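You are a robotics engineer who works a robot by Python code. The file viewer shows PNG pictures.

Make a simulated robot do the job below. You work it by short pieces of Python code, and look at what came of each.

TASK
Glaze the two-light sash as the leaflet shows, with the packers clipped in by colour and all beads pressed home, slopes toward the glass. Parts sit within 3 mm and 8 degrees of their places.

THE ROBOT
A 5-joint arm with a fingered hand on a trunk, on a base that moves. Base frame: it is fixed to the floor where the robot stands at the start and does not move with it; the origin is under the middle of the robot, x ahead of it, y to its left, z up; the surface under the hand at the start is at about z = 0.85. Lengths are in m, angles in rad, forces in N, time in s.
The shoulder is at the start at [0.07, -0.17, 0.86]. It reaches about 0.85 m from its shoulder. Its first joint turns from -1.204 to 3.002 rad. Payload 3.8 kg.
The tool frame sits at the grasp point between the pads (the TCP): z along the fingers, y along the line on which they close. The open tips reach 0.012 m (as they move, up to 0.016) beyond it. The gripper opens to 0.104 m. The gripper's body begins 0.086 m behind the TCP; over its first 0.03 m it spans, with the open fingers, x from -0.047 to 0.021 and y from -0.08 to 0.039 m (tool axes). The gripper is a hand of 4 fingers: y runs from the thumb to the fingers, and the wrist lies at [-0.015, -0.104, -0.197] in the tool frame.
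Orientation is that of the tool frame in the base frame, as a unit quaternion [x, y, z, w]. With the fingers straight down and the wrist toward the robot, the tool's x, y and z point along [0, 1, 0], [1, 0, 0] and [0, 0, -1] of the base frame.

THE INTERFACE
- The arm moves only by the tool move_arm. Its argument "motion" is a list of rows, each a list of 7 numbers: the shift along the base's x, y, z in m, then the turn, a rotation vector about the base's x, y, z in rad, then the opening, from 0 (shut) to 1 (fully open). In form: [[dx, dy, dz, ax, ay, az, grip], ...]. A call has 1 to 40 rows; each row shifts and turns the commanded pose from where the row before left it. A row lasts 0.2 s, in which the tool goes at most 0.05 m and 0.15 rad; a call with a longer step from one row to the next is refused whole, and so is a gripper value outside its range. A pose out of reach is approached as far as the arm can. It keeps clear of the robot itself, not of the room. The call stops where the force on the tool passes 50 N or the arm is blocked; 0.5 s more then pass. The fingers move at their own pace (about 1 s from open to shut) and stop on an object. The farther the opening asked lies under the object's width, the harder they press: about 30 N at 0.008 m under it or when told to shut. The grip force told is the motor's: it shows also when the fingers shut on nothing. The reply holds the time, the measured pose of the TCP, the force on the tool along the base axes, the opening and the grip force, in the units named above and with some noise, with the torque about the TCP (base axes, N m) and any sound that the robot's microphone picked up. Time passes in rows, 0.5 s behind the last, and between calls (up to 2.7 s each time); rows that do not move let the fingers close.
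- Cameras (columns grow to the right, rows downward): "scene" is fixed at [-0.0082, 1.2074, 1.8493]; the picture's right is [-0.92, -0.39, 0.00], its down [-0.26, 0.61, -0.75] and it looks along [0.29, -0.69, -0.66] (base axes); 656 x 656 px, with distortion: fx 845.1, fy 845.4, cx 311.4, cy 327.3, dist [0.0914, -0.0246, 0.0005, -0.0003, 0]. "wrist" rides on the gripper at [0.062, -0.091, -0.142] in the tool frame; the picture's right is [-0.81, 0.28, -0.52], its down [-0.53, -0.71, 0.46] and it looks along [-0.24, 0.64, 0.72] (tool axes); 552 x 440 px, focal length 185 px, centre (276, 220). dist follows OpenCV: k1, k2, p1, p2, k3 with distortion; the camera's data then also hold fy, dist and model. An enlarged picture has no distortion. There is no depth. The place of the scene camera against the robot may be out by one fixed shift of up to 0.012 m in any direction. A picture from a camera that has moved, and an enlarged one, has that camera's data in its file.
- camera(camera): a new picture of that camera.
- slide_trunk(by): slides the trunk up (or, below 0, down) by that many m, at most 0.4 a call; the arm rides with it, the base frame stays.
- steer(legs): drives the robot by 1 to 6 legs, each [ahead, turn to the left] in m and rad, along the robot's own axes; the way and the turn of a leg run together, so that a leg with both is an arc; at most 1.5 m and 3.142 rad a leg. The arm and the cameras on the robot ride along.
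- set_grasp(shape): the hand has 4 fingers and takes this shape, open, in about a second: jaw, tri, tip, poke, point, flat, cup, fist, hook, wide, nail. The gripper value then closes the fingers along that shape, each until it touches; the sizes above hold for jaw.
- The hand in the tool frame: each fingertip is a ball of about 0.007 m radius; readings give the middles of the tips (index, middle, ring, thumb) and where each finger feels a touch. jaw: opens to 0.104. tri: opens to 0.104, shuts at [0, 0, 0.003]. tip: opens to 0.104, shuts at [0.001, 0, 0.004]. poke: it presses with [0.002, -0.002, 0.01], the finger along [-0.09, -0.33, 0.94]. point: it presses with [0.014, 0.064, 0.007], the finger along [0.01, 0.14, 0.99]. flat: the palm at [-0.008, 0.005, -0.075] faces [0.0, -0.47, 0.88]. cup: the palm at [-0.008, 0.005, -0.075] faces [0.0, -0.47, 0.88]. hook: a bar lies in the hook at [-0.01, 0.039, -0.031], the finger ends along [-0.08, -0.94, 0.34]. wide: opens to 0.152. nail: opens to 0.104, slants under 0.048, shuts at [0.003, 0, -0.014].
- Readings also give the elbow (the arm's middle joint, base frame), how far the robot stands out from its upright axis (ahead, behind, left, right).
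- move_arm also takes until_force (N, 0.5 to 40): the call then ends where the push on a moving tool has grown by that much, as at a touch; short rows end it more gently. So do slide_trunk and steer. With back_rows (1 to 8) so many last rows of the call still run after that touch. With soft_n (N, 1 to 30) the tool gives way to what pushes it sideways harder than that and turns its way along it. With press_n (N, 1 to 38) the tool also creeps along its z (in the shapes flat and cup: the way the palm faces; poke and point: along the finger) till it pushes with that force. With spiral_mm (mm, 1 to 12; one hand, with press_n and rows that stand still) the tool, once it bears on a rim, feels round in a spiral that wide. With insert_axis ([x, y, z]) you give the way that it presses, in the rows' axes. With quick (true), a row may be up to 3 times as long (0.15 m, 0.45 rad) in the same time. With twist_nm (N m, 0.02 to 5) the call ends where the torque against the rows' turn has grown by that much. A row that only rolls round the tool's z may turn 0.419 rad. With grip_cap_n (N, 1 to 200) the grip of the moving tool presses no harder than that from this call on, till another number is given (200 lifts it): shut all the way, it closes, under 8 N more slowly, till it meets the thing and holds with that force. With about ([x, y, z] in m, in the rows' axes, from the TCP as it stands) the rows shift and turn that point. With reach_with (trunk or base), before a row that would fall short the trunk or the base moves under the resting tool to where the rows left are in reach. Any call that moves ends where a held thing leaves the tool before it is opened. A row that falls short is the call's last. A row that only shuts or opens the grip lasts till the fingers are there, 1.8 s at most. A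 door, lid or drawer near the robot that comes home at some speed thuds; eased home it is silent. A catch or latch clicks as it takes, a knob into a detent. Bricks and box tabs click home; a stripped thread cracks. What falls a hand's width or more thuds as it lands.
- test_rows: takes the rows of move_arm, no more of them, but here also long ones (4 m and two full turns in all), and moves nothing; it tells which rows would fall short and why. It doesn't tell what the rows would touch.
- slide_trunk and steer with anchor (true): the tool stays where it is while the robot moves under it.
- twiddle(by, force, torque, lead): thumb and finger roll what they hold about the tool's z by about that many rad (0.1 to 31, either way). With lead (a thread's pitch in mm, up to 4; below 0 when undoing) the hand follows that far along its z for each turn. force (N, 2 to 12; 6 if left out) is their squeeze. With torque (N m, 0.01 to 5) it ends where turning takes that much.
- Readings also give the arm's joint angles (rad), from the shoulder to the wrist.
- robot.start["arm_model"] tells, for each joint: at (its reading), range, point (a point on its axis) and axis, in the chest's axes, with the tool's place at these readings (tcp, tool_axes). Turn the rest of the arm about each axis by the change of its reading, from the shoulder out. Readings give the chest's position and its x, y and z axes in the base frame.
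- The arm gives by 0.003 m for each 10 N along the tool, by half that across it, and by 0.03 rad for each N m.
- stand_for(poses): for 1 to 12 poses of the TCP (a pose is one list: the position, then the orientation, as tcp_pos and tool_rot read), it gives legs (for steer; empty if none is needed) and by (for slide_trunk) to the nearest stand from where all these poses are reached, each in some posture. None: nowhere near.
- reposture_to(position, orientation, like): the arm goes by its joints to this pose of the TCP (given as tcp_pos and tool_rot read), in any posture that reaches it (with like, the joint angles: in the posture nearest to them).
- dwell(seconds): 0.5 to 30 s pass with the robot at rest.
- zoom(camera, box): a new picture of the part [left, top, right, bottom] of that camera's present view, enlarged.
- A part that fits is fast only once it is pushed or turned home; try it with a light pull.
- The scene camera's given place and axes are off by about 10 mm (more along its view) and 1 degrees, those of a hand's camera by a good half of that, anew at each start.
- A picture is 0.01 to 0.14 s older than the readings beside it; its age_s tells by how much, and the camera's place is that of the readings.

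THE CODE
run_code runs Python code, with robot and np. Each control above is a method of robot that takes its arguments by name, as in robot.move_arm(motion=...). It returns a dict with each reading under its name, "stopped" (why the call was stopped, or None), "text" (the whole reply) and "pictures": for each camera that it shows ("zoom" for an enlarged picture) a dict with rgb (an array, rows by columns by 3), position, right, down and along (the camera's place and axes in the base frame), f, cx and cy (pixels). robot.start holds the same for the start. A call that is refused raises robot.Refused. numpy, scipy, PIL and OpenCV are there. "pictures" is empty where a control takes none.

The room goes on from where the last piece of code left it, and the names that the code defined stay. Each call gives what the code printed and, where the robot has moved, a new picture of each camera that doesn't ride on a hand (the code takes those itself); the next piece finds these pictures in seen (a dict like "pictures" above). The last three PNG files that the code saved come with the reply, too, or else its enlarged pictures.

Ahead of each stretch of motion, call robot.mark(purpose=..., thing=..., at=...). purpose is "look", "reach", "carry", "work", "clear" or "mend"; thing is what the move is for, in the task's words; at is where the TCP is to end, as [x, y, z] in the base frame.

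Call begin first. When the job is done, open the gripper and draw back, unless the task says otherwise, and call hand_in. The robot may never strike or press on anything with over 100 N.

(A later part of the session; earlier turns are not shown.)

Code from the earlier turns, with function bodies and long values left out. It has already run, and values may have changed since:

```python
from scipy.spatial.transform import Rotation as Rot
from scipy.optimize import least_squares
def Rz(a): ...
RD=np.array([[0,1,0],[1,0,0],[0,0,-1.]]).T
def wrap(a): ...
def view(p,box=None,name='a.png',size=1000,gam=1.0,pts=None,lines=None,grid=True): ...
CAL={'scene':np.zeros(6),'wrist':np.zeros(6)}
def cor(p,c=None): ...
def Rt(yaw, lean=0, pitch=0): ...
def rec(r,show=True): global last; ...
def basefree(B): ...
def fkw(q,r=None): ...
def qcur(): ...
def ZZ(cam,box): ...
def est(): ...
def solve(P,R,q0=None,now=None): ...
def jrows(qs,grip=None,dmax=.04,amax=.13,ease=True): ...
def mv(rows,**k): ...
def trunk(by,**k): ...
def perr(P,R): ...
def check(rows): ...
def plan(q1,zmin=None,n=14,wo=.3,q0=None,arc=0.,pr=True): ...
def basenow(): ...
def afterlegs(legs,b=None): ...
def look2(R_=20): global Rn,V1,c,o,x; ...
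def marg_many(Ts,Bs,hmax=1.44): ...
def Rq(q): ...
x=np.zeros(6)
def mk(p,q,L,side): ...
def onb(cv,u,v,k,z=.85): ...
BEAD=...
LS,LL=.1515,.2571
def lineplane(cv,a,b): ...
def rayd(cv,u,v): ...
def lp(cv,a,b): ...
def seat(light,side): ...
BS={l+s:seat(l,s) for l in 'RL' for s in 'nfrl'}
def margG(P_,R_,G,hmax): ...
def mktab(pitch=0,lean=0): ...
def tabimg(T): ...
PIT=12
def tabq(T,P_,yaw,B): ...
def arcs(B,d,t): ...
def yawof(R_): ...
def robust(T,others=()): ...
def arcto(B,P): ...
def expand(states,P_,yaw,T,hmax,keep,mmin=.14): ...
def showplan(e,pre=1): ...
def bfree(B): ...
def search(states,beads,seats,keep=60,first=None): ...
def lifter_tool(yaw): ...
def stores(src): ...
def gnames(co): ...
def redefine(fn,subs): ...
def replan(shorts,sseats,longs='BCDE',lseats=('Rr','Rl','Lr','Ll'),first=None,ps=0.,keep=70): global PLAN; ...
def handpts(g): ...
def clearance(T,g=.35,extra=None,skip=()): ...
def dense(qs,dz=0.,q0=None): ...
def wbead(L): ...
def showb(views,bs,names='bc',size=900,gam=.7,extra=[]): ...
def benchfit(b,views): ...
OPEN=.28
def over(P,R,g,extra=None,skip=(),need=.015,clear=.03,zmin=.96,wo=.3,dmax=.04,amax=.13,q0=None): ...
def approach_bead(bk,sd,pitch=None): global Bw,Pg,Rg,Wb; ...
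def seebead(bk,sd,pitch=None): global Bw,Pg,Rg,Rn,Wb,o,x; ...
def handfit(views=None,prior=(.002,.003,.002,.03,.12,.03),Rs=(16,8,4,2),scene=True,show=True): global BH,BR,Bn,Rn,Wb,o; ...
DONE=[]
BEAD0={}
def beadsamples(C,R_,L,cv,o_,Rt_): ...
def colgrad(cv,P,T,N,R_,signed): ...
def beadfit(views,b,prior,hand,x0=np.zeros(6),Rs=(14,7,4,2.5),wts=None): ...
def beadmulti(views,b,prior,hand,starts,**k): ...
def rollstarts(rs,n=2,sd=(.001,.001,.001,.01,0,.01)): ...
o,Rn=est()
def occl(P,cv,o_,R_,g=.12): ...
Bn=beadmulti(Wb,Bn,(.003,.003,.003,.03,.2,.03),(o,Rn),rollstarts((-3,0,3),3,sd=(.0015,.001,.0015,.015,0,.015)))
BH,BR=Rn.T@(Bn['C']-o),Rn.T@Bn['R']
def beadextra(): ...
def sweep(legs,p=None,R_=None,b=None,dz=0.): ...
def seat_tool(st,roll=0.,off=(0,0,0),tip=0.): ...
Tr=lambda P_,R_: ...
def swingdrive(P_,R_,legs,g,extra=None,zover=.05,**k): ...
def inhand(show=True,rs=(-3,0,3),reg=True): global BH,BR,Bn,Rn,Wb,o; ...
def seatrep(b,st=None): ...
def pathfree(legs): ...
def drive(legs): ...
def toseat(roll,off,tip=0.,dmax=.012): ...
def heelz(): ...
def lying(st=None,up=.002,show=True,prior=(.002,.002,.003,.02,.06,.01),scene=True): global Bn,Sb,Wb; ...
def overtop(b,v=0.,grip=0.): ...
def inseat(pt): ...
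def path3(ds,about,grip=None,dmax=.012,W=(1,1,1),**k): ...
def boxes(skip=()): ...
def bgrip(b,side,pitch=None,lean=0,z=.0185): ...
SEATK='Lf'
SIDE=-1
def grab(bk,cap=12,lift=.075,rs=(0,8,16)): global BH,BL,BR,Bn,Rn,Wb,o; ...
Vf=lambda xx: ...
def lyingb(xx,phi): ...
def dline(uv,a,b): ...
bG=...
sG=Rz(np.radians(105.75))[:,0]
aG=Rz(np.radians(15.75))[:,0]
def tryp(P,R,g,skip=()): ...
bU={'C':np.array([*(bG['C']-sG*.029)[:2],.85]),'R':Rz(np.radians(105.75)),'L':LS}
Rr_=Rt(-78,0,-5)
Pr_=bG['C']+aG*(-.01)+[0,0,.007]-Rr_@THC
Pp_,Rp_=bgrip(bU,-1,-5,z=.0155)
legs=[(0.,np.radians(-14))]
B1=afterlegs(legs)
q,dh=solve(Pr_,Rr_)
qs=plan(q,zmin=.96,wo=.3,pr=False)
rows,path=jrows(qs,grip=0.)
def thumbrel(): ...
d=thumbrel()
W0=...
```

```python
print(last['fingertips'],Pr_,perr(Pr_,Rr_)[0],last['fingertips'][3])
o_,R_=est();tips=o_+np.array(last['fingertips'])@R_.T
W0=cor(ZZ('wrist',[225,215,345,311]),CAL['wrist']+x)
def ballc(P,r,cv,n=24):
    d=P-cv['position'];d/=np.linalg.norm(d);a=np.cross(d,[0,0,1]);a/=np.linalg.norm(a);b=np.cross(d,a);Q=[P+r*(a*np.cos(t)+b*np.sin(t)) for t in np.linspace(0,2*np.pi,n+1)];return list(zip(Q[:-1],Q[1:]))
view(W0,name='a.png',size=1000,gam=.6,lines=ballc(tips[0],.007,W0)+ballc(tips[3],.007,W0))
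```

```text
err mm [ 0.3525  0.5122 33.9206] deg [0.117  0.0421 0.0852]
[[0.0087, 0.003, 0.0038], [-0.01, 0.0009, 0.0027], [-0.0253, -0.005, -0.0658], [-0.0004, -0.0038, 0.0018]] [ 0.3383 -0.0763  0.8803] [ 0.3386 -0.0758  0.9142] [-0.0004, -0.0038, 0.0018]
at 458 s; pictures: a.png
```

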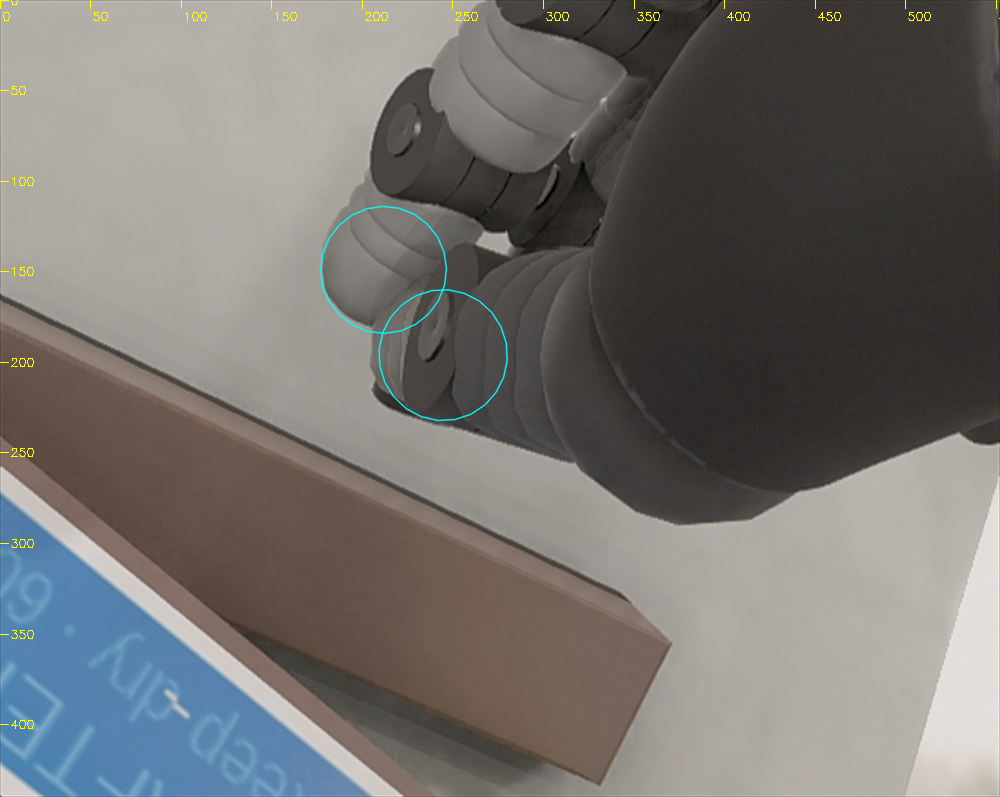

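```python
r=mv([[0,0,0,0,0,0,.035]]);print(r['fingertips']);d=thumbrel();print(np.round(d*1e3,1))
if abs(d[0]-.002)<.0015:
    r=trunk(-(d[2]-.005),until_force=2);print(r['stopped'],np.round(thumbrel()*1e3,1),r['fingertips'])
    print(r['text'][-600:])
    W0=cor(ZZ('wrist',[170,220,346,360]),CAL['wrist']+x);showb([W0],[bG],'a',size=1100)
```

```text
t 459.6 tcp [0.3397, -0.0772, 0.9142] F [0.2, -0.5, 0.2] w 0.0046 ff 0.0 chest 1.4694 {'mean force': [0.04, -0.04, -0.14], 'stops so far': 1}
[[0.0096, 0.0088, 0.0038], [-0.0089, 0.0083, 0.0036], [-0.0248, -0.0075, -0.056], [-0.0005, -0.0094, 0.0031]]
[ 3.2 -9.9 40.9]
t 462.6 tcp [0.3403, -0.0779, 0.8808] F [-0.3, 0.7, 0.7] w 0.0047 ff 0.0 chest 1.4356 {'touch': [None, None, None, [0.0005, -0.0058, 0.0088]], 'stops so far': 1}
None [  1.4 -10.4   4.5] [[0.0096, 0.0088, 0.0038], [-0.0089, 0.0083, 0.0036], [-0.0248, -0.0075, -0.056], [-0.0005, -0.0094, 0.0031]]
 0.03, 0.02]
gripper_width: 0.0047
finger_force: 0.0
shape: tri
fingertips: [[0.0096, 0.0088, 0.0038], [-0.0089, 0.0083, 0.0036], [-0.0248, -0.0075, -0.056], [-0.0005, -0.0094, 0.0031]]
touch: [-, -, -, [0.0005, -0.0058, 0.0088]]
joint angles: [-0.002, 0.51, 0.0, 1.454, 0.0, -1.22, 1.18]
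elbow: [0.0438, 0.1028, 1.1382]
trunk travel left (down, up): [-0.886, 0.054]
robot x, y, heading: [0.0296, 0.4516, -0.239]
stands out: [0.47, 0.272, 0.309, 0.495]
chest position: [0.0295, 0.4503, 1.4356]
chest axes: [[0.9709, -0.2395, 0.0001], [0.2395, 0.9709, 0.0001], [-0.0001, -0.0001, 1.0]]
stops so far: 1
at 463 s; pictures: scene, a.png
```

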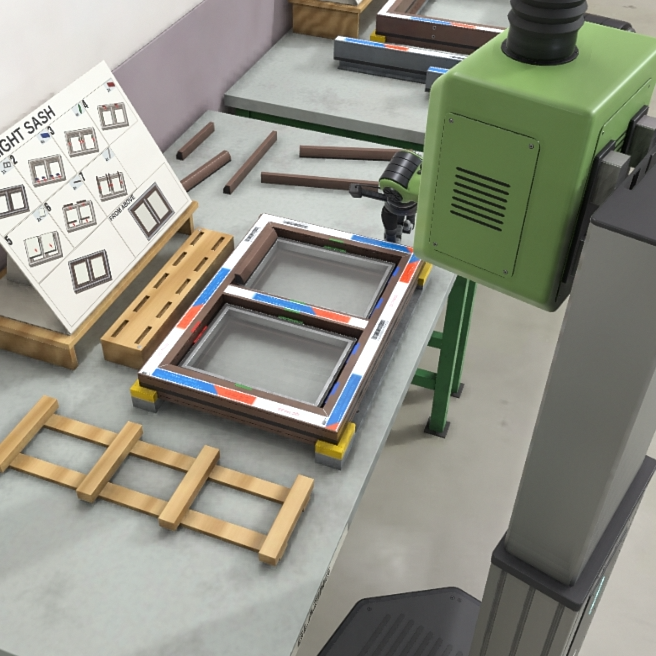

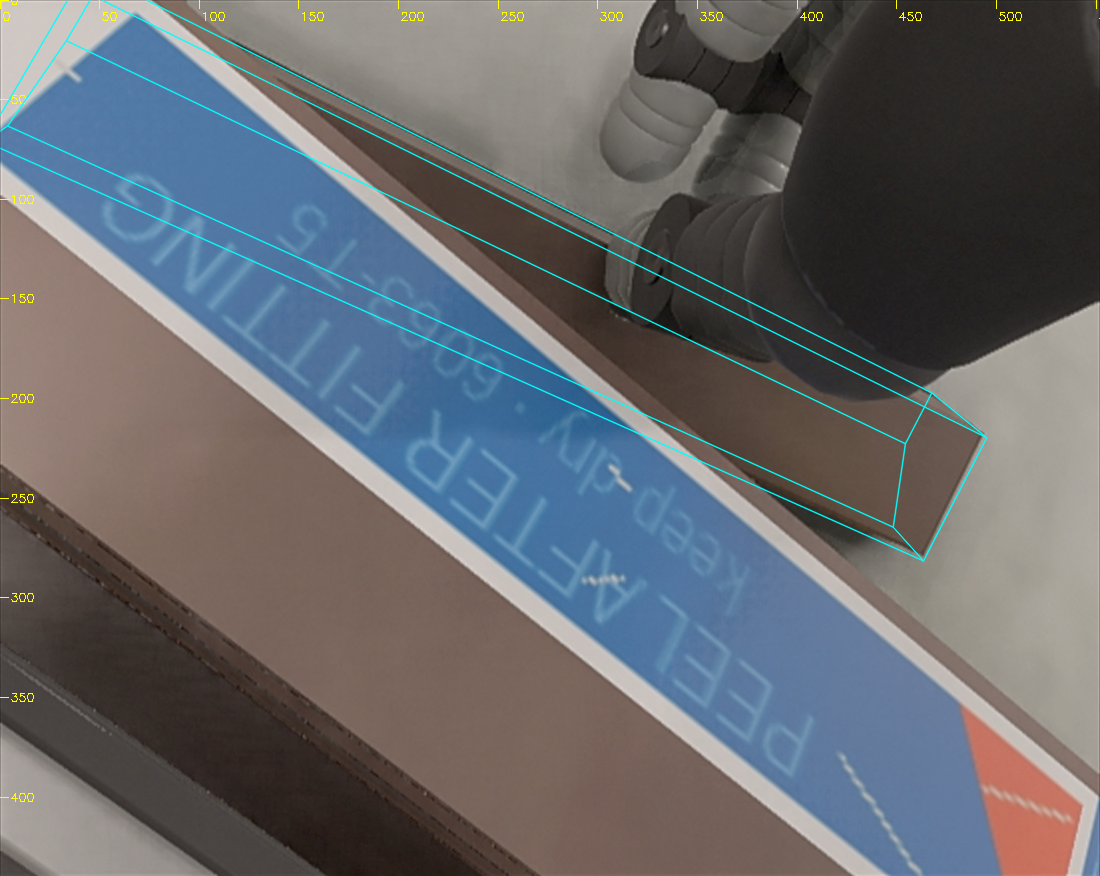

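```python
def ballpos(psi,r=.00675):
    w=r*np.radians(max(psi-5,0));phi=np.radians(122-psi)
    M=lambda p,ph:np.array([p[0]*np.cos(ph)+p[1]*np.sin(ph),-p[0]*np.sin(ph)+p[1]*np.cos(ph)])
    piv,o2=((.018,.010),0.) if psi<=32 else ((.018,0.),-.010)
    return M(np.array([-r,w])-piv,phi)+[o2,0]
p0=ballpos(0);pts=[ballpos(a)-p0+[0,-.0011*min(1,a/8)] for a in (4,8,16,24,32,40,50,60,70,80,90)]
pts+=[pts[-1]+[-.006,0.0],pts[-1]+[-.014,.003]]
print(np.round(np.array(pts)*1e3,1).tolist())
ds=[sG*p[0]+[0,0,p[1]] for p in pts]
r=path3(ds,about=np.array(last['fingertips'][3]),dmax=.0035)
print(r.get('heard'),r['fingertips'])
c=look2();W0=cor(ZZ('wrist',[130,200,406,420]),CAL['wrist']+x);showb([W0],[bU],'a',size=1100)
```

```text
[[-1.8, -0.3], [-3.4, -0.9], [-6.2, -1.2], [-8.9, -1.8], [-11.5, -2.6], [-14.0, -2.3], [-17.2, -2.2], [-20.5, -2.5], [-23.8, -3.2], [-27.1, -4.3], [-30.3, -5.8], [-36.3, -5.8], [-44.3, -2.8]]
turn given up [-1.7  0.5 -0.5]
t 466.4 tcp [0.353, -0.1184, 0.8763] F [0.6, -0.8, 0.2] w 0.0041 ff 0.1 chest 1.4356 {'stops so far': 1}
None [[0.0096, 0.0088, 0.0038], [-0.0089, 0.0083, 0.0036], [-0.0248, -0.0075, -0.056], [-0.0009, -0.0098, 0.0031]]
reg pts 2 lines 10 rms 0.32 off mm [ 0.262   0.6697 -0.5441] mrad [ 0.0699 -0.0217  0.094 ]
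at 466 s; pictures: scene, a.png
```

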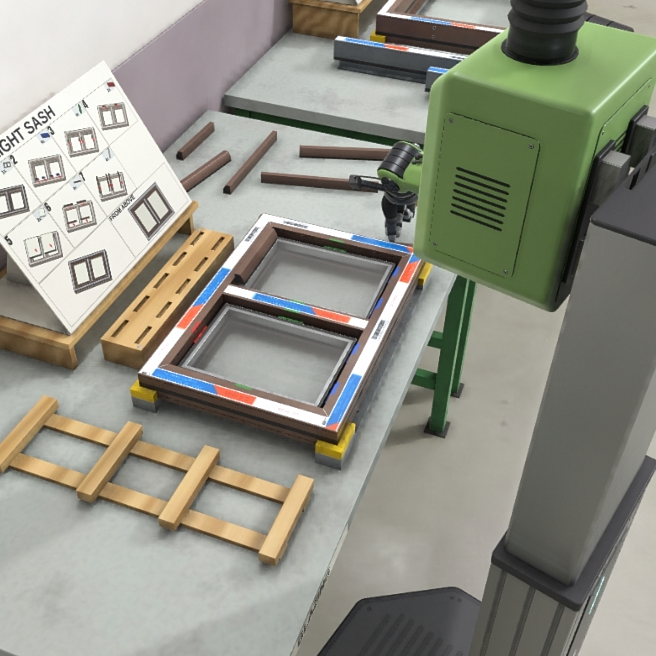

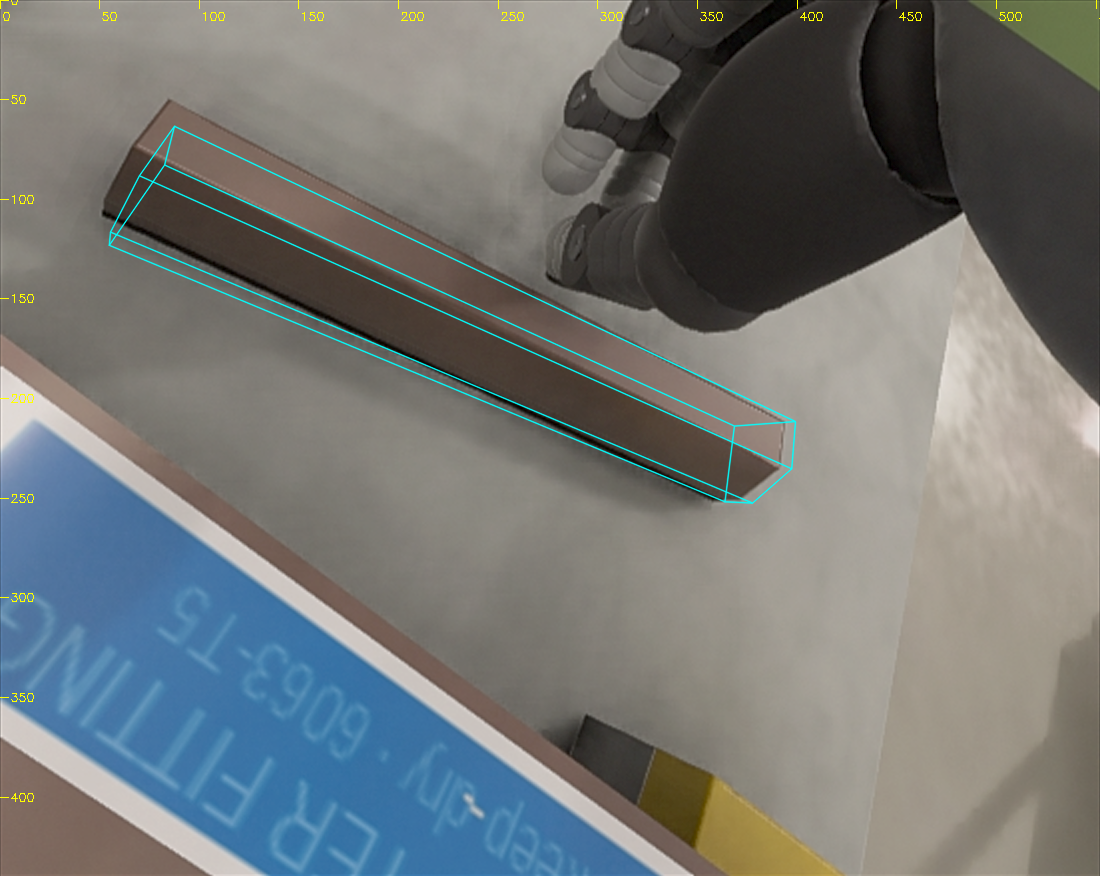

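```python
def bgrip(b,side,pitch=None,lean=0,z=.0135,v=0.):
    """the tips meet the bead at a mean height z above its foot"""
    pitch=PIT if pitch is None else pitch
    a=np.degrees(np.arctan2(b['R'][1,0],b['R'][0,0]));R_=Rt(a+(0 if side>0 else 180),lean,pitch)
    M=b['C']+b['R']@[.008,v,z];return M-R_@np.array([-.0005,0,.0036]),R_
Wb=[cor(ZZ('wrist',[145,215,295,335]),CAL['wrist']+x),cor(ZZ('wrist',[240,260,360,356]),CAL['wrist']+x)]
Bw=beadmulti(Wb,bU,(.004,.004,.0007,.003,.02,.04),(o,Rn),[np.array([a,b,0,0,0,g]) for a in (-.003,0) for b in (0,-.002) for g in (-.04,0)])
print(Bw['C'],np.degrees(np.arctan2(Bw['R'][1,0],Bw['R'][0,0])));showb(Wb,[Bw])
bU2={'C':np.array([*Bw['C'][:2],.85]),'R':Rz(np.arctan2(Bw['R'][1,0],Bw['R'][0,0])),'L':LS}
for pit in (0,-3,-5,-7):
  for v in (0,.005):
    P_,R_=bgrip(bU2,-1,pit,v=v);print(pit,v,np.round(P_,4),tryp(P_,R_,OPEN),tryp(P_,R_,.25)[2])
```

```text
score 125 of 170 (next [124, 124, 124, 124]) moved mm [-1.9 -3.7  0.1] deg (tip, roll, yaw) [ 0.2 -0.5 -1.9] sd [0.06 0.08 0.19 0.16 0.16 0.06]
[ 0.3578 -0.0948  0.85  ] 103.85481447671647
0 0 [ 0.3564 -0.0869  0.8671] (array([  0.,  34.,  96., -80.,  67.]), np.float64(-0.09), {'sash': -0.004, 'bench': 0.005, 'beadH': 0.095}) {'sash': -0.003, 'bench': 0.005, 'beadH': 0.095}
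0 0.005 [ 0.3515 -0.0881  0.8671] (array([ -1.,  34.,  95., -79.,  68.]), np.float64(-0.083), {'sash': -0.003, 'bench': 0.005, 'beadH': 0.1}) {'sash': -0.002, 'bench': 0.005, 'beadH': 0.1}
-3 0 [ 0.3564 -0.0871  0.8671] (array([  2.,  31.,  86., -73.,  66.]), np.float64(-0.042), {'sash': -0.001, 'bench': 0.004, 'beadH': 0.095}) {'sash': 0.0, 'bench': 0.004, 'beadH': 0.095}
-3 0.005 [ 0.3516 -0.0883  0.8671] (array([  1.,  31.,  86., -71.,  66.]), np.float64(-0.036), {'sash': 0.0, 'bench': 0.004, 'beadH': 0.1}) {'sash': 0.001, 'bench': 0.004, 'beadH': 0.1}
-5 0 [ 0.3564 -0.0872  0.8671] (array([  4.,  29.,  78., -67.,  64.]), np.float64(-0.008), {'sash': 0.002, 'bench': 0.004, 'beadH': 0.095}) {'sash': 0.003, 'bench': 0.004, 'beadH': 0.095}
-5 0.005 [ 0.3516 -0.0884  0.8671] (array([  3.,  29.,  77., -66.,  65.]), np.float64(-0.002), {'sash': 0.003, 'bench': 0.004, 'beadH': 0.1}) {'sash': 0.004, 'bench': 0.004, 'beadH': 0.099}
-7 0 [ 0.3565 -0.0873  0.8671] (array([  6.,  27.,  69., -61.,  63.]), np.float64(0.027), {'bench': 0.003, 'sash': 0.004, 'beadH': 0.094}) {'bench': 0.003, 'sash': 0.005, 'beadH': 0.094}
-7 0.005 [ 0.3516 -0.0885  0.8671] (array([  6.,  27.,  67., -59.,  63.]), np.float64(0.034), {'bench': 0.003, 'sash': 0.005, 'beadH': 0.099}) {'bench': 0.003, 'sash': 0.006, 'beadH': 0.099}
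at 466 s; pictures: b.png, c.png
```

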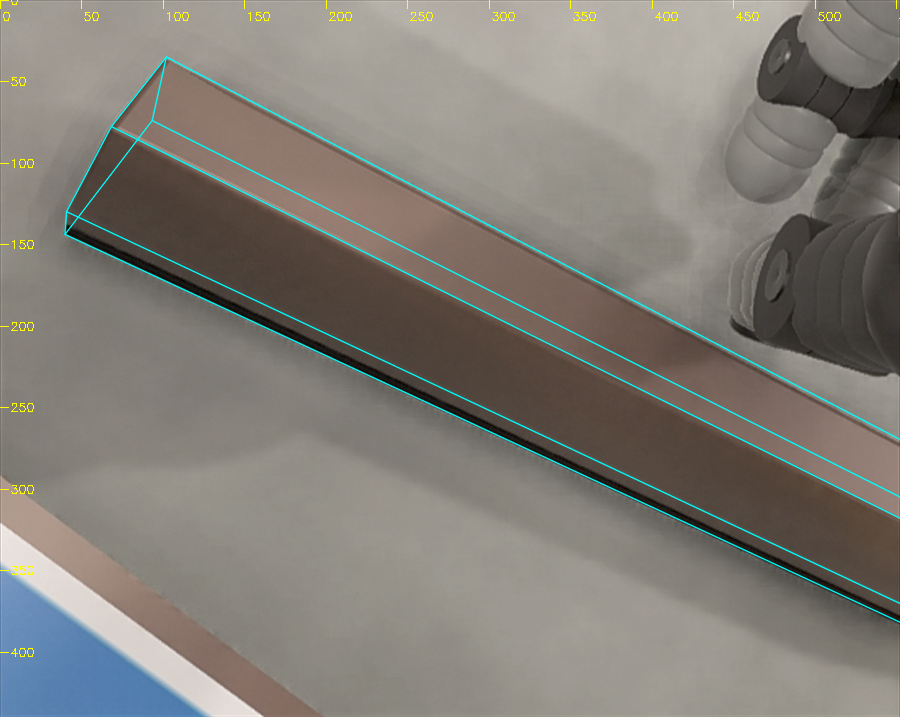

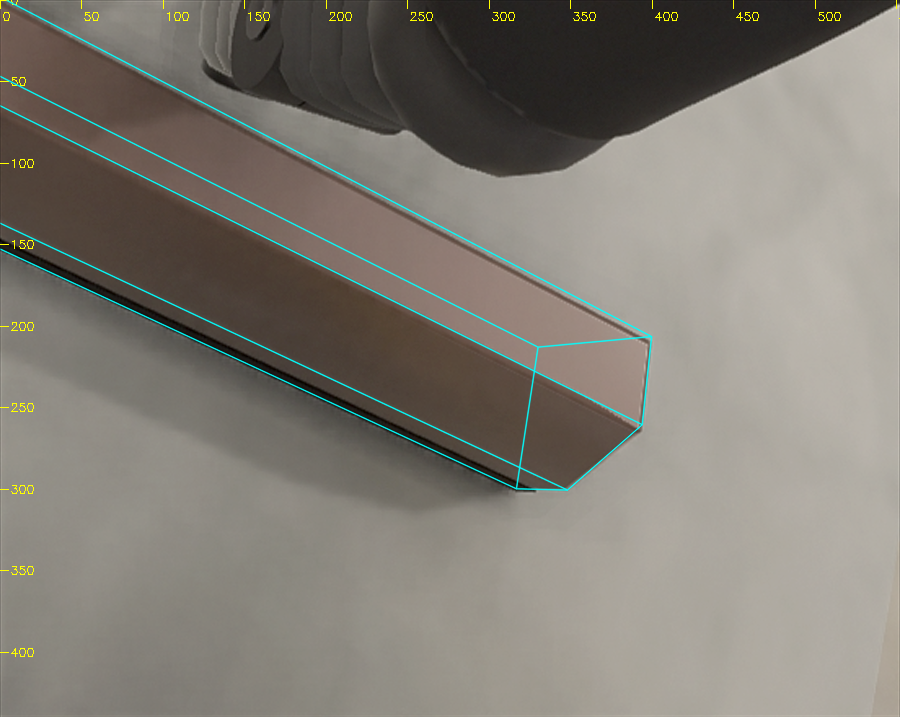

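```python
BEAD['G']=bU2;DONE.remove('G');Bw=bU2
Pg,Rg=bgrip(Bw,-1,-5.5,v=.003)
robot.mark(purpose='reach',thing='short bead',at=[float(v) for v in Pg])
q,dh=solve(Pg,Rg,q0=qcur());up=dh+.027;print(dh)
print(clearance(dense([q],up),.26))
trunk(up);rows,path=jrows([q],grip=.26,dmax=.015);r=mv(rows)
c=look2();Wb=wbead(LS);Bw=benchfit(bU2,Wb);Pg,Rg=bgrip(Bw,-1,-5.5,v=.003);o,Rn=perr(Pg,Rg);print('in bead axes',np.round(Bw['R'].T@(o-Pg)*1e3,1));showb(Wb,[Bw])
```

```text
0.0045657690853220636
{'sash': 0.013, 'beadG': 0.014, 'bench': 0.031}
t 467.4 tcp [0.3537, -0.1188, 0.9079] F [-0.1, -0.9, 0.5] w 0.0041 ff 0.1 chest 1.4627 {'stops so far': 1}
t 468.4 tcp [0.3538, -0.0891, 0.8904] F [-0.1, 0.0, 0.2] w 0.0256 ff 0.0 chest 1.4630 {'stops so far': 1}
reg pts 8 lines 35 rms 0.67 off mm [ 0.7434  0.1152 -0.9849] mrad [-0.0817  0.5058  0.0621]
inliers [43, 12] of [43, 18] sd [0.06 0.08 0.21 0.72]
bead seen off by [-0.1  0.  -0.8 -3.8]
err mm [-1.2545 -0.6517 23.8126] deg [-0.1565 -0.268   0.0341]
in bead axes [-0.3  1.4 23.8]
at 468 s; pictures: scene, b.png, c.png
```

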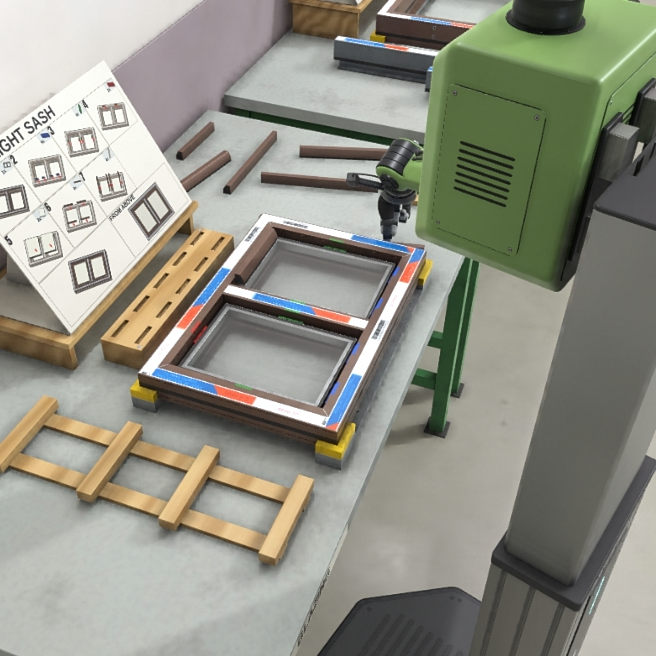

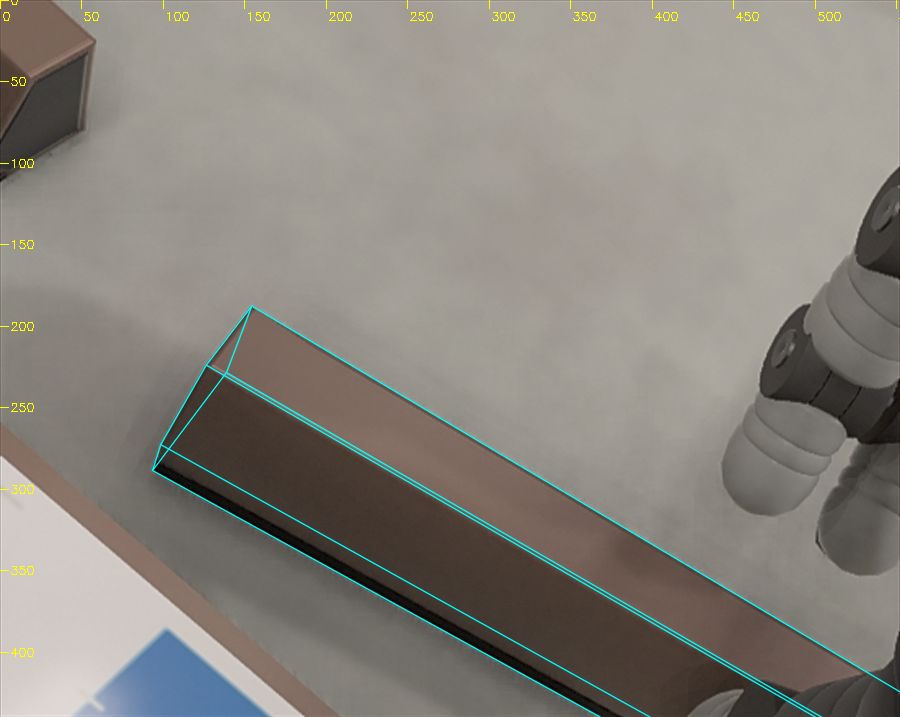

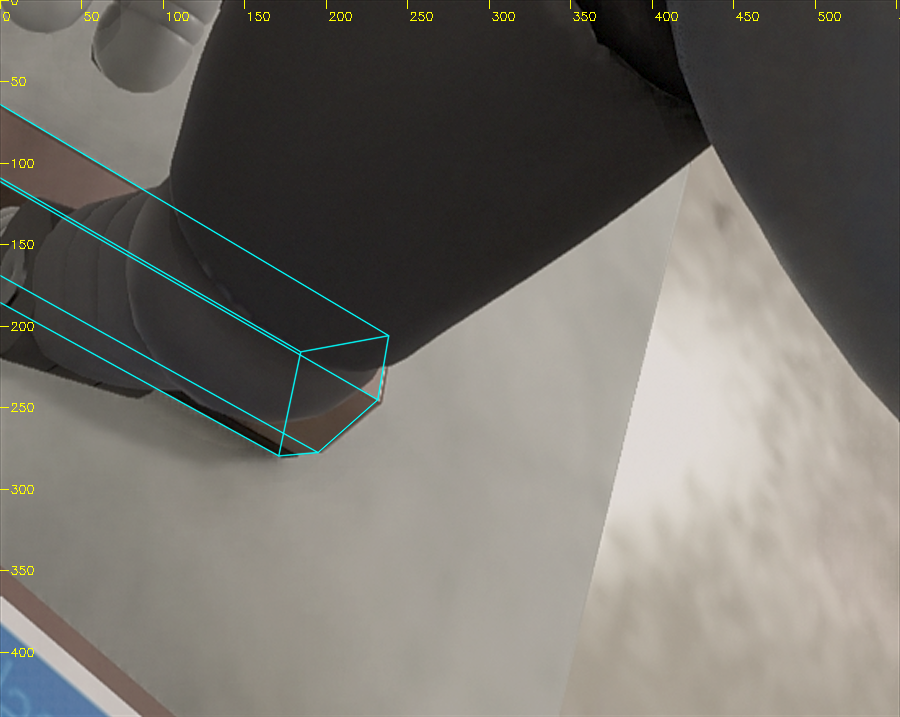

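```python
def grab(bk,cap=12,lift=.075,rs=(-8,0,8)):
    global BH,BR,BL,Bn,Wb,o,Rn
    c0=last['chest position'][2];dz=Pg[2]-o[2]
    r=trunk(dz);err=last['chest position'][2]-c0-dz;print('height error mm %.1f'%(err*1e3),r.get('touch'))
    assert r['stopped'] is None and abs(err)<.0015
    r=mv([[0,0,0,0,0,0,0.]],grip_cap_n=cap);print(r['fingertips'])
    o_,R_=est();BH,BR,BL=R_.T@(Bw['C']-o_),R_.T@Bw['R'],Bw['L'];DONE.append(bk);BEAD0[bk]=BEAD.pop(bk);print('BH at the pinch',np.round(BH*1e3,1))
    assert r['gripper_width']>.008
    robot.mark(purpose='carry',thing=('short' if BL<.2 else 'long')+' bead',at=[float(v) for v in bgrip(BS[SEATK],SIDE,0)[0]])
    r=trunk(min(lift,1.486-last['chest position'][2]));print(r['fingertips'])
    held(rs)
def held(rs=(-8,0,8)):
    global BH,BR,BL,Bn,Wb,o,Rn
    o,Rn=est();Wb=wbead(BL);b={'C':o+Rn@BH,'R':Rn@BR,'L':BL}
    Bn=beadmulti(Wb,b,(.002,.002,.002,.03,.4,.03),(o,Rn),rollstarts(rs,3));BH,BR=Rn.T@(Bn['C']-o),Rn.T@Bn['R'];showb(Wb,[Bn])
    print('BH',np.round(BH*1e3,1),'BR',np.round(np.degrees(Rot.from_matrix((RD.T@Rz(0 if SIDE>0 else np.pi)).T@BR).as_rotvec()),1),'tips in bead frame',np.round((o+np.array(last['fingertips'])[[0,1,3]]@Rn.T-Bn['C'])@Bn['R']*1e3,1).tolist())
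grab('G')
```

```text
t 469.4 tcp [0.3534, -0.089, 0.8683] F [0.4, -0.4, -0.1] w 0.0256 ff 0.0 chest 1.4435 {'stops so far': 1}
height error mm 4.3 None
Traceback (most recent call last):
  File "code216", line 17, in <module>
    grab('G')
    ~~~~^^^^^
  File "code216", line 5, in grab
    assert r['stopped'] is None and abs(err)<.0015
           ^^^^^^^^^^^^^^^^^^^^^^^^^^^^^^^^^^^^^^^
AssertionError
at 469 s; pictures: scene
```

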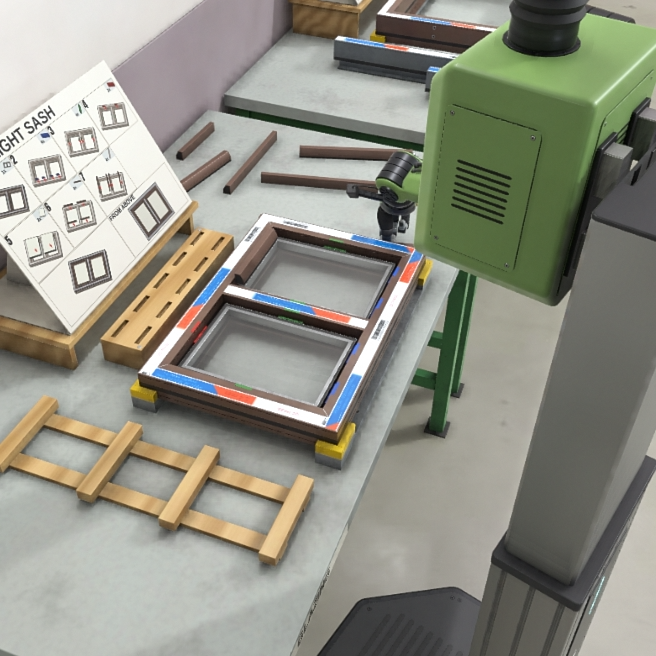

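```python
c=look2();Wb=wbead(LS);Bw=benchfit(bU2,Wb);Pg,Rg=bgrip(Bw,-1,-5.5,v=.003);o,Rn=perr(Pg,Rg);print('tips in bead frame',np.round((o+np.array(last['fingertips'])[[0,1,3]]@Rn.T-Bw['C'])@Bw['R']*1e3,1).tolist());showb(Wb,[Bw])
```

```text
reg pts 6 lines 29 rms 0.12 off mm [ 1.0466  1.0515 -1.0828] mrad [ 0.1307 -0.0603  0.5777]
inliers [41, 9] of [42, 16] sd [0.06 0.08 0.18 0.82]
bead seen off by [-0.3  0.  -0.9 -4. ]
err mm [-0.9824 -0.7037  0.8909] deg [ 0.0593 -0.367   0.0607]
tips in bead frame [[-11.7, -5.4, 12.4], [-12.0, 12.6, 12.3], [29.0, 3.2, 16.7]]
at 469 s; pictures: b.png, c.png
```

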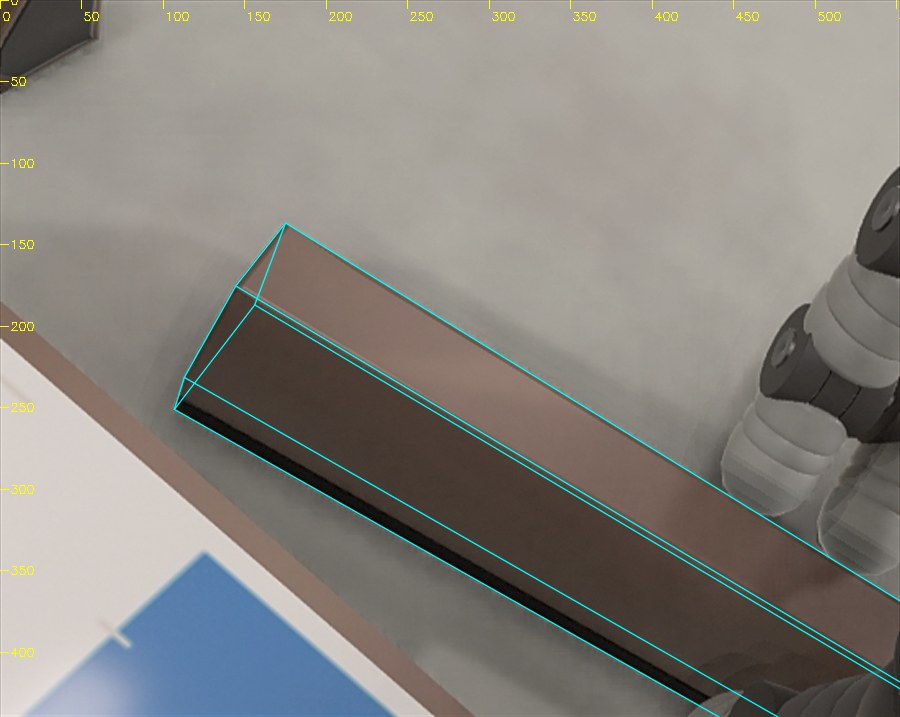

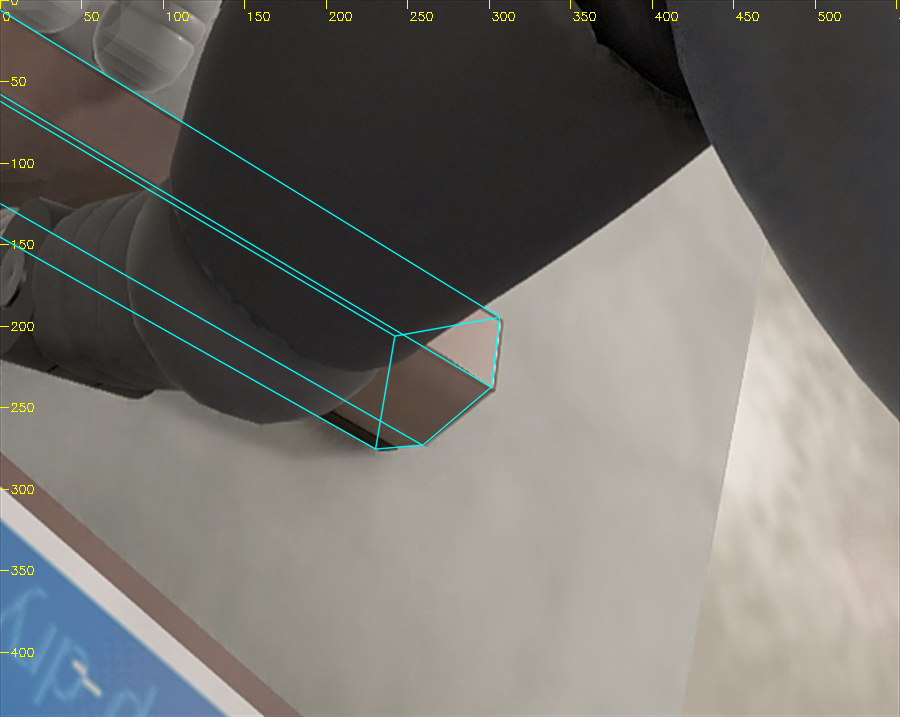

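```python
def grab(bk,cap=12,lift=.075,rs=(-8,0,8),down=True):
    global BH,BR,BL,Bn,Wb,o,Rn
    if down:
        r=trunk(Pg[2]-o[2]-.0005);o_,R_=est();print('height error mm %.1f'%((o_[2]-Pg[2])*1e3),r.get('touch'))
        assert r['stopped'] is None and abs(o_[2]-Pg[2])<.002
    r=mv([[0,0,0,0,0,0,0.]],grip_cap_n=cap);print(r['fingertips'])
    o_,R_=est();BH,BR,BL=R_.T@(Bw['C']-o_),R_.T@Bw['R'],Bw['L'];DONE.append(bk);BEAD0[bk]=BEAD.pop(bk);print('BH at the pinch',np.round(BH*1e3,1))
    assert r['gripper_width']>.008
    robot.mark(purpose='carry',thing=('short' if BL<.2 else 'long')+' bead',at=[float(v) for v in bgrip(BS[SEATK],SIDE,0)[0]])
    r=trunk(min(lift,1.486-last['chest position'][2]));print(r['fingertips'])
    held(rs)
grab('G',down=False)
```

```text
t 470.5 tcp [0.3535, -0.0894, 0.8681] F [0.1, -0.1, 0.3] w 0.0129 ff 12.1 chest 1.4435 {'mean force': [0.22, -0.14, 0.26], 'touch': [[0.0078, 0.0092, 0.0038], [-0.0084, 0.0079, 0.0045], None, [0.0001, -0.0071, 0.0051]], 'stops so far': 1}
[[0.0084, 0.0135, 0.0042], [-0.0097, 0.0141, 0.0042], [-0.0247, -0.0069, -0.0561], [0.0002, -0.0124, 0.0034]]
BH at the pinch [ 3.4  8.5 17.1]
t 471.7 tcp [0.3546, -0.0907, 0.9087] F [-0.6, 0.1, -0.6] w 0.0102 ff 12.1 chest 1.4840 {'touch': [[0.0091, 0.009, 0.0051], [-0.0089, 0.0084, 0.004], None, [-0.0003, -0.0074, 0.0059]], 'stops so far': 1}
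[[0.0097, 0.0143, 0.0042], [-0.0092, 0.0121, 0.0045], [-0.0247, -0.005, -0.0651], [0.0002, -0.0124, 0.0034]]
score 78 of 97 (next [77, 77, 77, 77]) moved mm [-2.3 -0.3 -0.4] deg (tip, roll, yaw) [ 1.2  2.8 -1. ] sd [0.19 0.13 0.33 0.39 0.35 0.18]
BH [ 3.3 11.4 16.8] BR [ 1.5  8.3 -1.2] tips in bead frame [[-4.6, -6.2, 12.2], [-2.7, 12.8, 11.7], [21.6, 3.9, 16.6]]
at 472 s; pictures: scene, b.png, c.png
```

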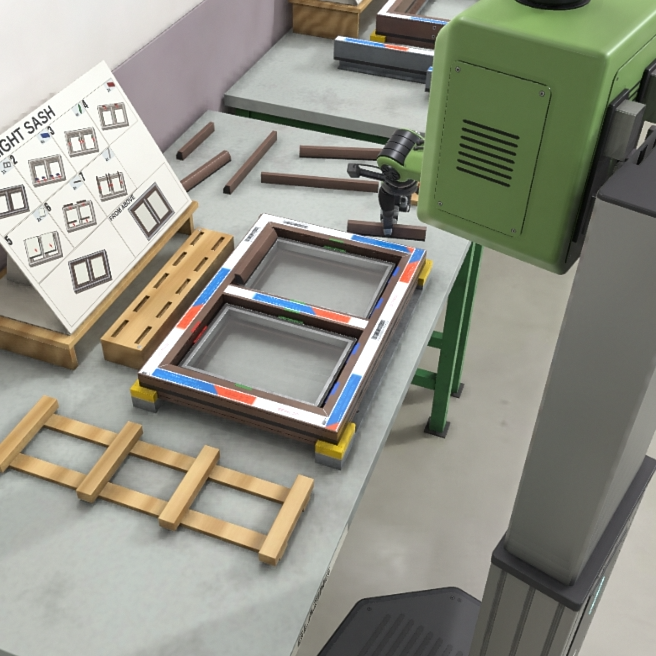

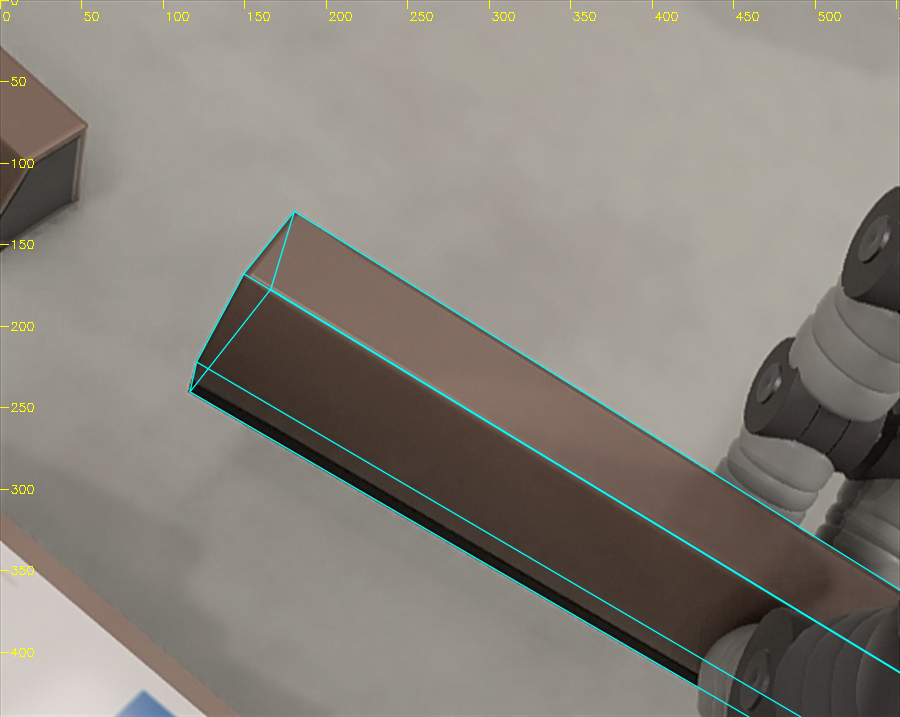

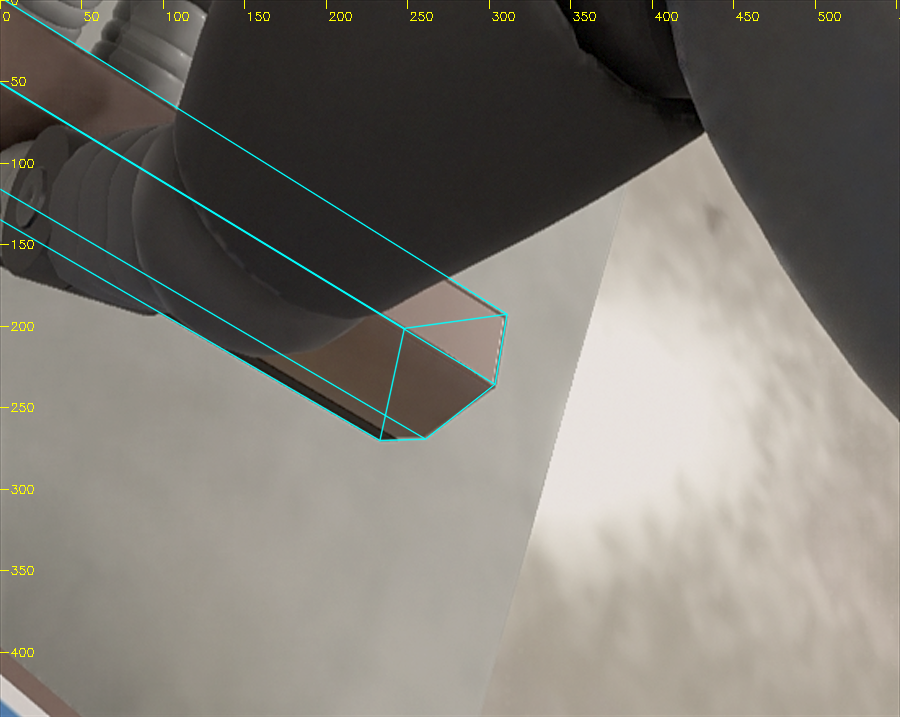

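```python
def stands(Ts,hmax=1.44,xs=np.arange(-.36,.24,.02),ys=np.arange(-.45,.62,.02),ts=np.arange(-30,106,5),mfree=.02):
    Bs=np.array([[x_,y_,np.radians(t_)] for x_ in xs for y_ in ys for t_ in ts]);Bs=Bs[basefree(np.c_[Bs[:,:2],np.degrees(Bs[:,2])])>mfree]
    out=[marg_many(Ts,Bs[i:i+4000],hmax=hmax) for i in range(0,len(Bs),4000)];return Bs,*[np.concatenate([o_[k] for o_ in out]) for k in range(3)]
Ts=[seat_tool('Lf',r_,(.0005,0,.008)) for r_ in (0,3)]
Bs,m_,h_,q_=stands(Ts,xs=np.arange(-.3,.16,.03),ys=np.arange(-.15,.6,.03),ts=np.arange(20,101,10))
for t_ in range(20,101,10):
    sel=np.where(np.isclose(np.degrees(Bs[:,2]),t_)&(m_.min(1)>.1))[0]
    print('Lf',t_,[tuple(np.round([Bs[i,0],Bs[i,1],m_[i].min(),h_[i,0]],2).tolist()) for i in sel[np.argsort(-m_[sel].min(1))][:7]])
```

```text
Lf 20 []
Lf 30 []
Lf 40 []
Lf 50 [(-0.27, 0.12, 0.11, 1.13)]
Lf 60 [(-0.24, 0.03, 0.14, 1.13)]
Lf 70 [(-0.18, -0.06, 0.15, 1.37), (-0.15, -0.06, 0.11, 1.4), (-0.24, -0.03, 0.11, 1.14)]
Lf 80 [(-0.09, -0.15, 0.16, 1.39), (-0.12, -0.15, 0.14, 1.36), (-0.06, -0.15, 0.13, 1.39), (-0.18, -0.12, 0.12, 1.11)]
Lf 90 []
Lf 100 [(-0.18, 0.54, 0.16, 1.12), (-0.12, 0.57, 0.11, 1.11)]
at 472 s; pictures: none, as the robot has not moved
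```

```python
Ts=[seat_tool('Lf',r_,(.0005,0,.008)) for r_ in (0,2,5)]
Bs,m_,h_,q_=stands(Ts,hmax=1.47,xs=np.arange(-.26,.08,.02),ys=np.arange(-.24,.16,.02),ts=np.arange(55,96,5))
for t_ in range(55,96,5):
    sel=np.where(np.isclose(np.degrees(Bs[:,2]),t_)&(m_.min(1)>.08)&(h_[:,0]>1.25))[0]
    print('Lf',t_)
    for i in sel[np.argsort(-m_[sel].min(1))][:5]: print('   ',np.round(Bs[i,:2],2),np.round(m_[i],2),np.round(h_[i],2),np.round(np.degrees(q_[i,0])))
```

```text
Lf 55
Lf 60
Lf 65
    [-0.2  -0.02] [0.12 0.14 0.14] [1.36 1.12 1.3 ] [ 52.  30.  27. -60.  43.]
    [-0.18 -0.  ] [0.1  0.1  0.13] [1.43 1.42 1.38] [ 47.  28.  22. -50.  46.]
    [-0.18 -0.02] [0.1  0.11 0.16] [1.39 1.37 1.12] [ 47.  28.  31. -59.  46.]
Lf 70
    [-0.18 -0.06] [0.15 0.16 0.15] [1.37 1.35 1.14] [ 51.  32.  27. -60.  47.]
    [-0.16 -0.06] [0.12 0.14 0.17] [1.39 1.37 1.32] [ 46.  30.  31. -60.  50.]
    [-0.16 -0.04] [0.12 0.13 0.16] [1.43 1.42 1.38] [ 45.  30.  23. -52.  50.]
    [-0.14 -0.06] [0.1  0.12 0.16] [1.41 1.38 1.32] [ 41.  29.  38. -63.  53.]
    [-0.12 -0.06] [0.09 0.11 0.15] [1.42 1.38 1.31] [ 36.  28.  46. -66.  55.]
Lf 75
    [-0.16 -0.1 ] [0.18 0.19 0.16] [1.37 1.36 1.31] [ 50.  33.  26. -61.  50.]
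    [-0.14 -0.1 ] [0.15 0.17 0.18] [1.39 1.37 1.32] [ 45.  32.  31. -61.  54.]
    [-0.14 -0.08] [0.15 0.16 0.18] [1.43 1.42 1.38] [ 45.  31.  23. -53.  54.]
    [-0.12 -0.1 ] [0.13 0.15 0.19] [1.41 1.38 1.32] [ 40.  30.  37. -63.  56.]
    [-0.1 -0.1] [0.11 0.14 0.18] [1.42 1.38 1.31] [ 36.  29.  44. -67.  59.]
Lf 80
    [-0.12 -0.14] [0.19 0.2  0.17] [1.39 1.37 1.32] [ 46.  34.  29. -62.  57.]
    [-0.1  -0.14] [0.16 0.18 0.19] [1.41 1.38 1.32] [ 41.  32.  35. -64.  60.]
    [-0.14 -0.14] [0.2  0.18 0.15] [1.36 1.35 1.31] [ 50.  35.  26. -62.  54.]
    [-0.08 -0.14] [0.14 0.16 0.21] [1.41 1.38 1.31] [ 37.  31.  42. -67.  62.]
    [-0.12 -0.12] [0.14 0.19 0.21] [1.43 1.42 1.38] [ 45.  33.  22. -54.  57.]
Lf 85
    [-0.06 -0.18] [0.17 0.19 0.18] [1.41 1.38 1.31] [ 39.  33.  39. -67.  65.]
    [-0.08 -0.18] [0.2  0.21 0.17] [1.4  1.38 1.13] [ 43.  34.  32. -65.  62.]
    [-0.1  -0.18] [0.22 0.21 0.15] [1.38 1.36 1.32] [ 47.  36.  28. -63.  59.]
    [-0.08 -0.16] [0.12 0.18 0.23] [1.44 1.42 1.38] [ 41.  34.  26. -57.  63.]
    [-0.04 -0.18] [0.15 0.18 0.12] [1.41 1.37 1.29] [ 35.  32.  46. -71.  67.]
Lf 90
    [-0.06 -0.2 ] [0.16 0.22 0.26] [1.43 1.42 1.38] [ 43.  36.  23. -58.  66.]
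    [-0.06 -0.22] [0.24 0.21 0.14] [1.38 1.36 1.31] [ 45.  36.  30. -66.  64.]
    [-0.04 -0.22] [0.21 0.23 0.13] [1.4  1.37 1.15] [ 41.  35.  35. -68.  67.]
    [-0.04 -0.2 ] [0.12 0.19 0.24] [1.44 1.42 1.38] [ 39.  34.  29. -60.  69.]
    [-0.08 -0.22] [0.2  0.17 0.1 ] [1.36 1.13 1.3 ] [ 49.  38.  26. -65.  61.]
Lf 95
at 472 s; pictures: none, as the robot has not moved
```

```python
def legs2(Bt,t1s=np.radians(np.arange(-150,151,2.)),d1s=np.arange(-.4,.41,.01),n=6,b=None):
    b=basenow() if b is None else np.array(b);Bt=np.array(Bt);D,T=[a.ravel() for a in np.meshgrid(d1s,t1s)];B1=arcs(b,D,T);d2,t2=arcto(B1,Bt[:2]);e=wrap(B1[:,2]+t2-Bt[2])
    cost=np.abs(D)+np.abs(d2)+.3*(np.abs(T)+np.abs(t2))+5*np.abs(e);out=[]
    for i in np.argsort(cost)[:400]:
        if abs(e[i])>.02 or abs(d2[i])>1.4: continue
        L=[(float(D[i]),float(T[i])),(float(d2[i]),float(t2[i]))];m=pathfree(L)
        if m>.015: out.append((round(cost[i],3),L,round(m,3)))
        if len(out)>=n: break
    return out
Bt=[-.11,-.125,np.radians(78)]
print(marg_many(Ts,[Bt],hmax=1.47)[:2])
for c_,L,m in legs2(Bt): print(c_,[(round(d,3),round(np.degrees(t))) for d,t in L],m)
```

```text
(array([[0.1507, 0.1679, 0.1931]]), array([[1.4047, 1.3786, 1.3177]]))
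1.101 [(-0.01, 90), (-0.586, 2)] 0.063
1.103 [(-0.03, 92), (-0.573, 0)] 0.076
1.111 [(0.02, 86), (-0.605, 6)] 0.046
1.116 [(0.0, 88), (-0.592, 4)] 0.059
1.151 [(-0.06, 96), (-0.554, -4)] 0.092
1.154 [(0.01, 88), (-0.598, 3)] 0.051
at 472 s; pictures: none, as the robot has not moved
```

```python
legs=[(-.03,np.radians(92)),(-.573,0.)]
def liftq(d,q0=None,W=(1,1,1),qref=None,wq=0.):
    q0=qcur() if q0 is None else q0;p0,R0=fkw(q0)
    def f(q):
        p,r=fkw(q);return np.r_[p-p0-np.array(d),.005*np.array(W)*Rot.from_matrix(r@R0.T).as_rotvec()]
    return least_squares(f,q0,xtol=1e-12,ftol=1e-12,gtol=1e-14).x
q1=liftq([0,-.005,.04]);q2=liftq([0,-.005,.075],q0=None)
print(np.round(np.degrees(q2)),np.degrees(Rot.from_matrix(fkw(q2)[1]@fkw(qcur())[1].T).as_rotvec()))
ex=beadextra();print(clearance(dense([q1,q2]),.12,ex),clearance(sweep(legs,*fkw(q2)),.12,ex))
```

```text
[  2.  33.  90. -78.  66.] [-3.8474  1.1136 -1.1099]
{'sash': 0.025, 'bench': 0.037, 'beadH': 0.042} {'seatedRf': 0.032, 'sash': 0.041, 'ledge': 0.045}
at 472 s; pictures: none, as the robot has not moved
```

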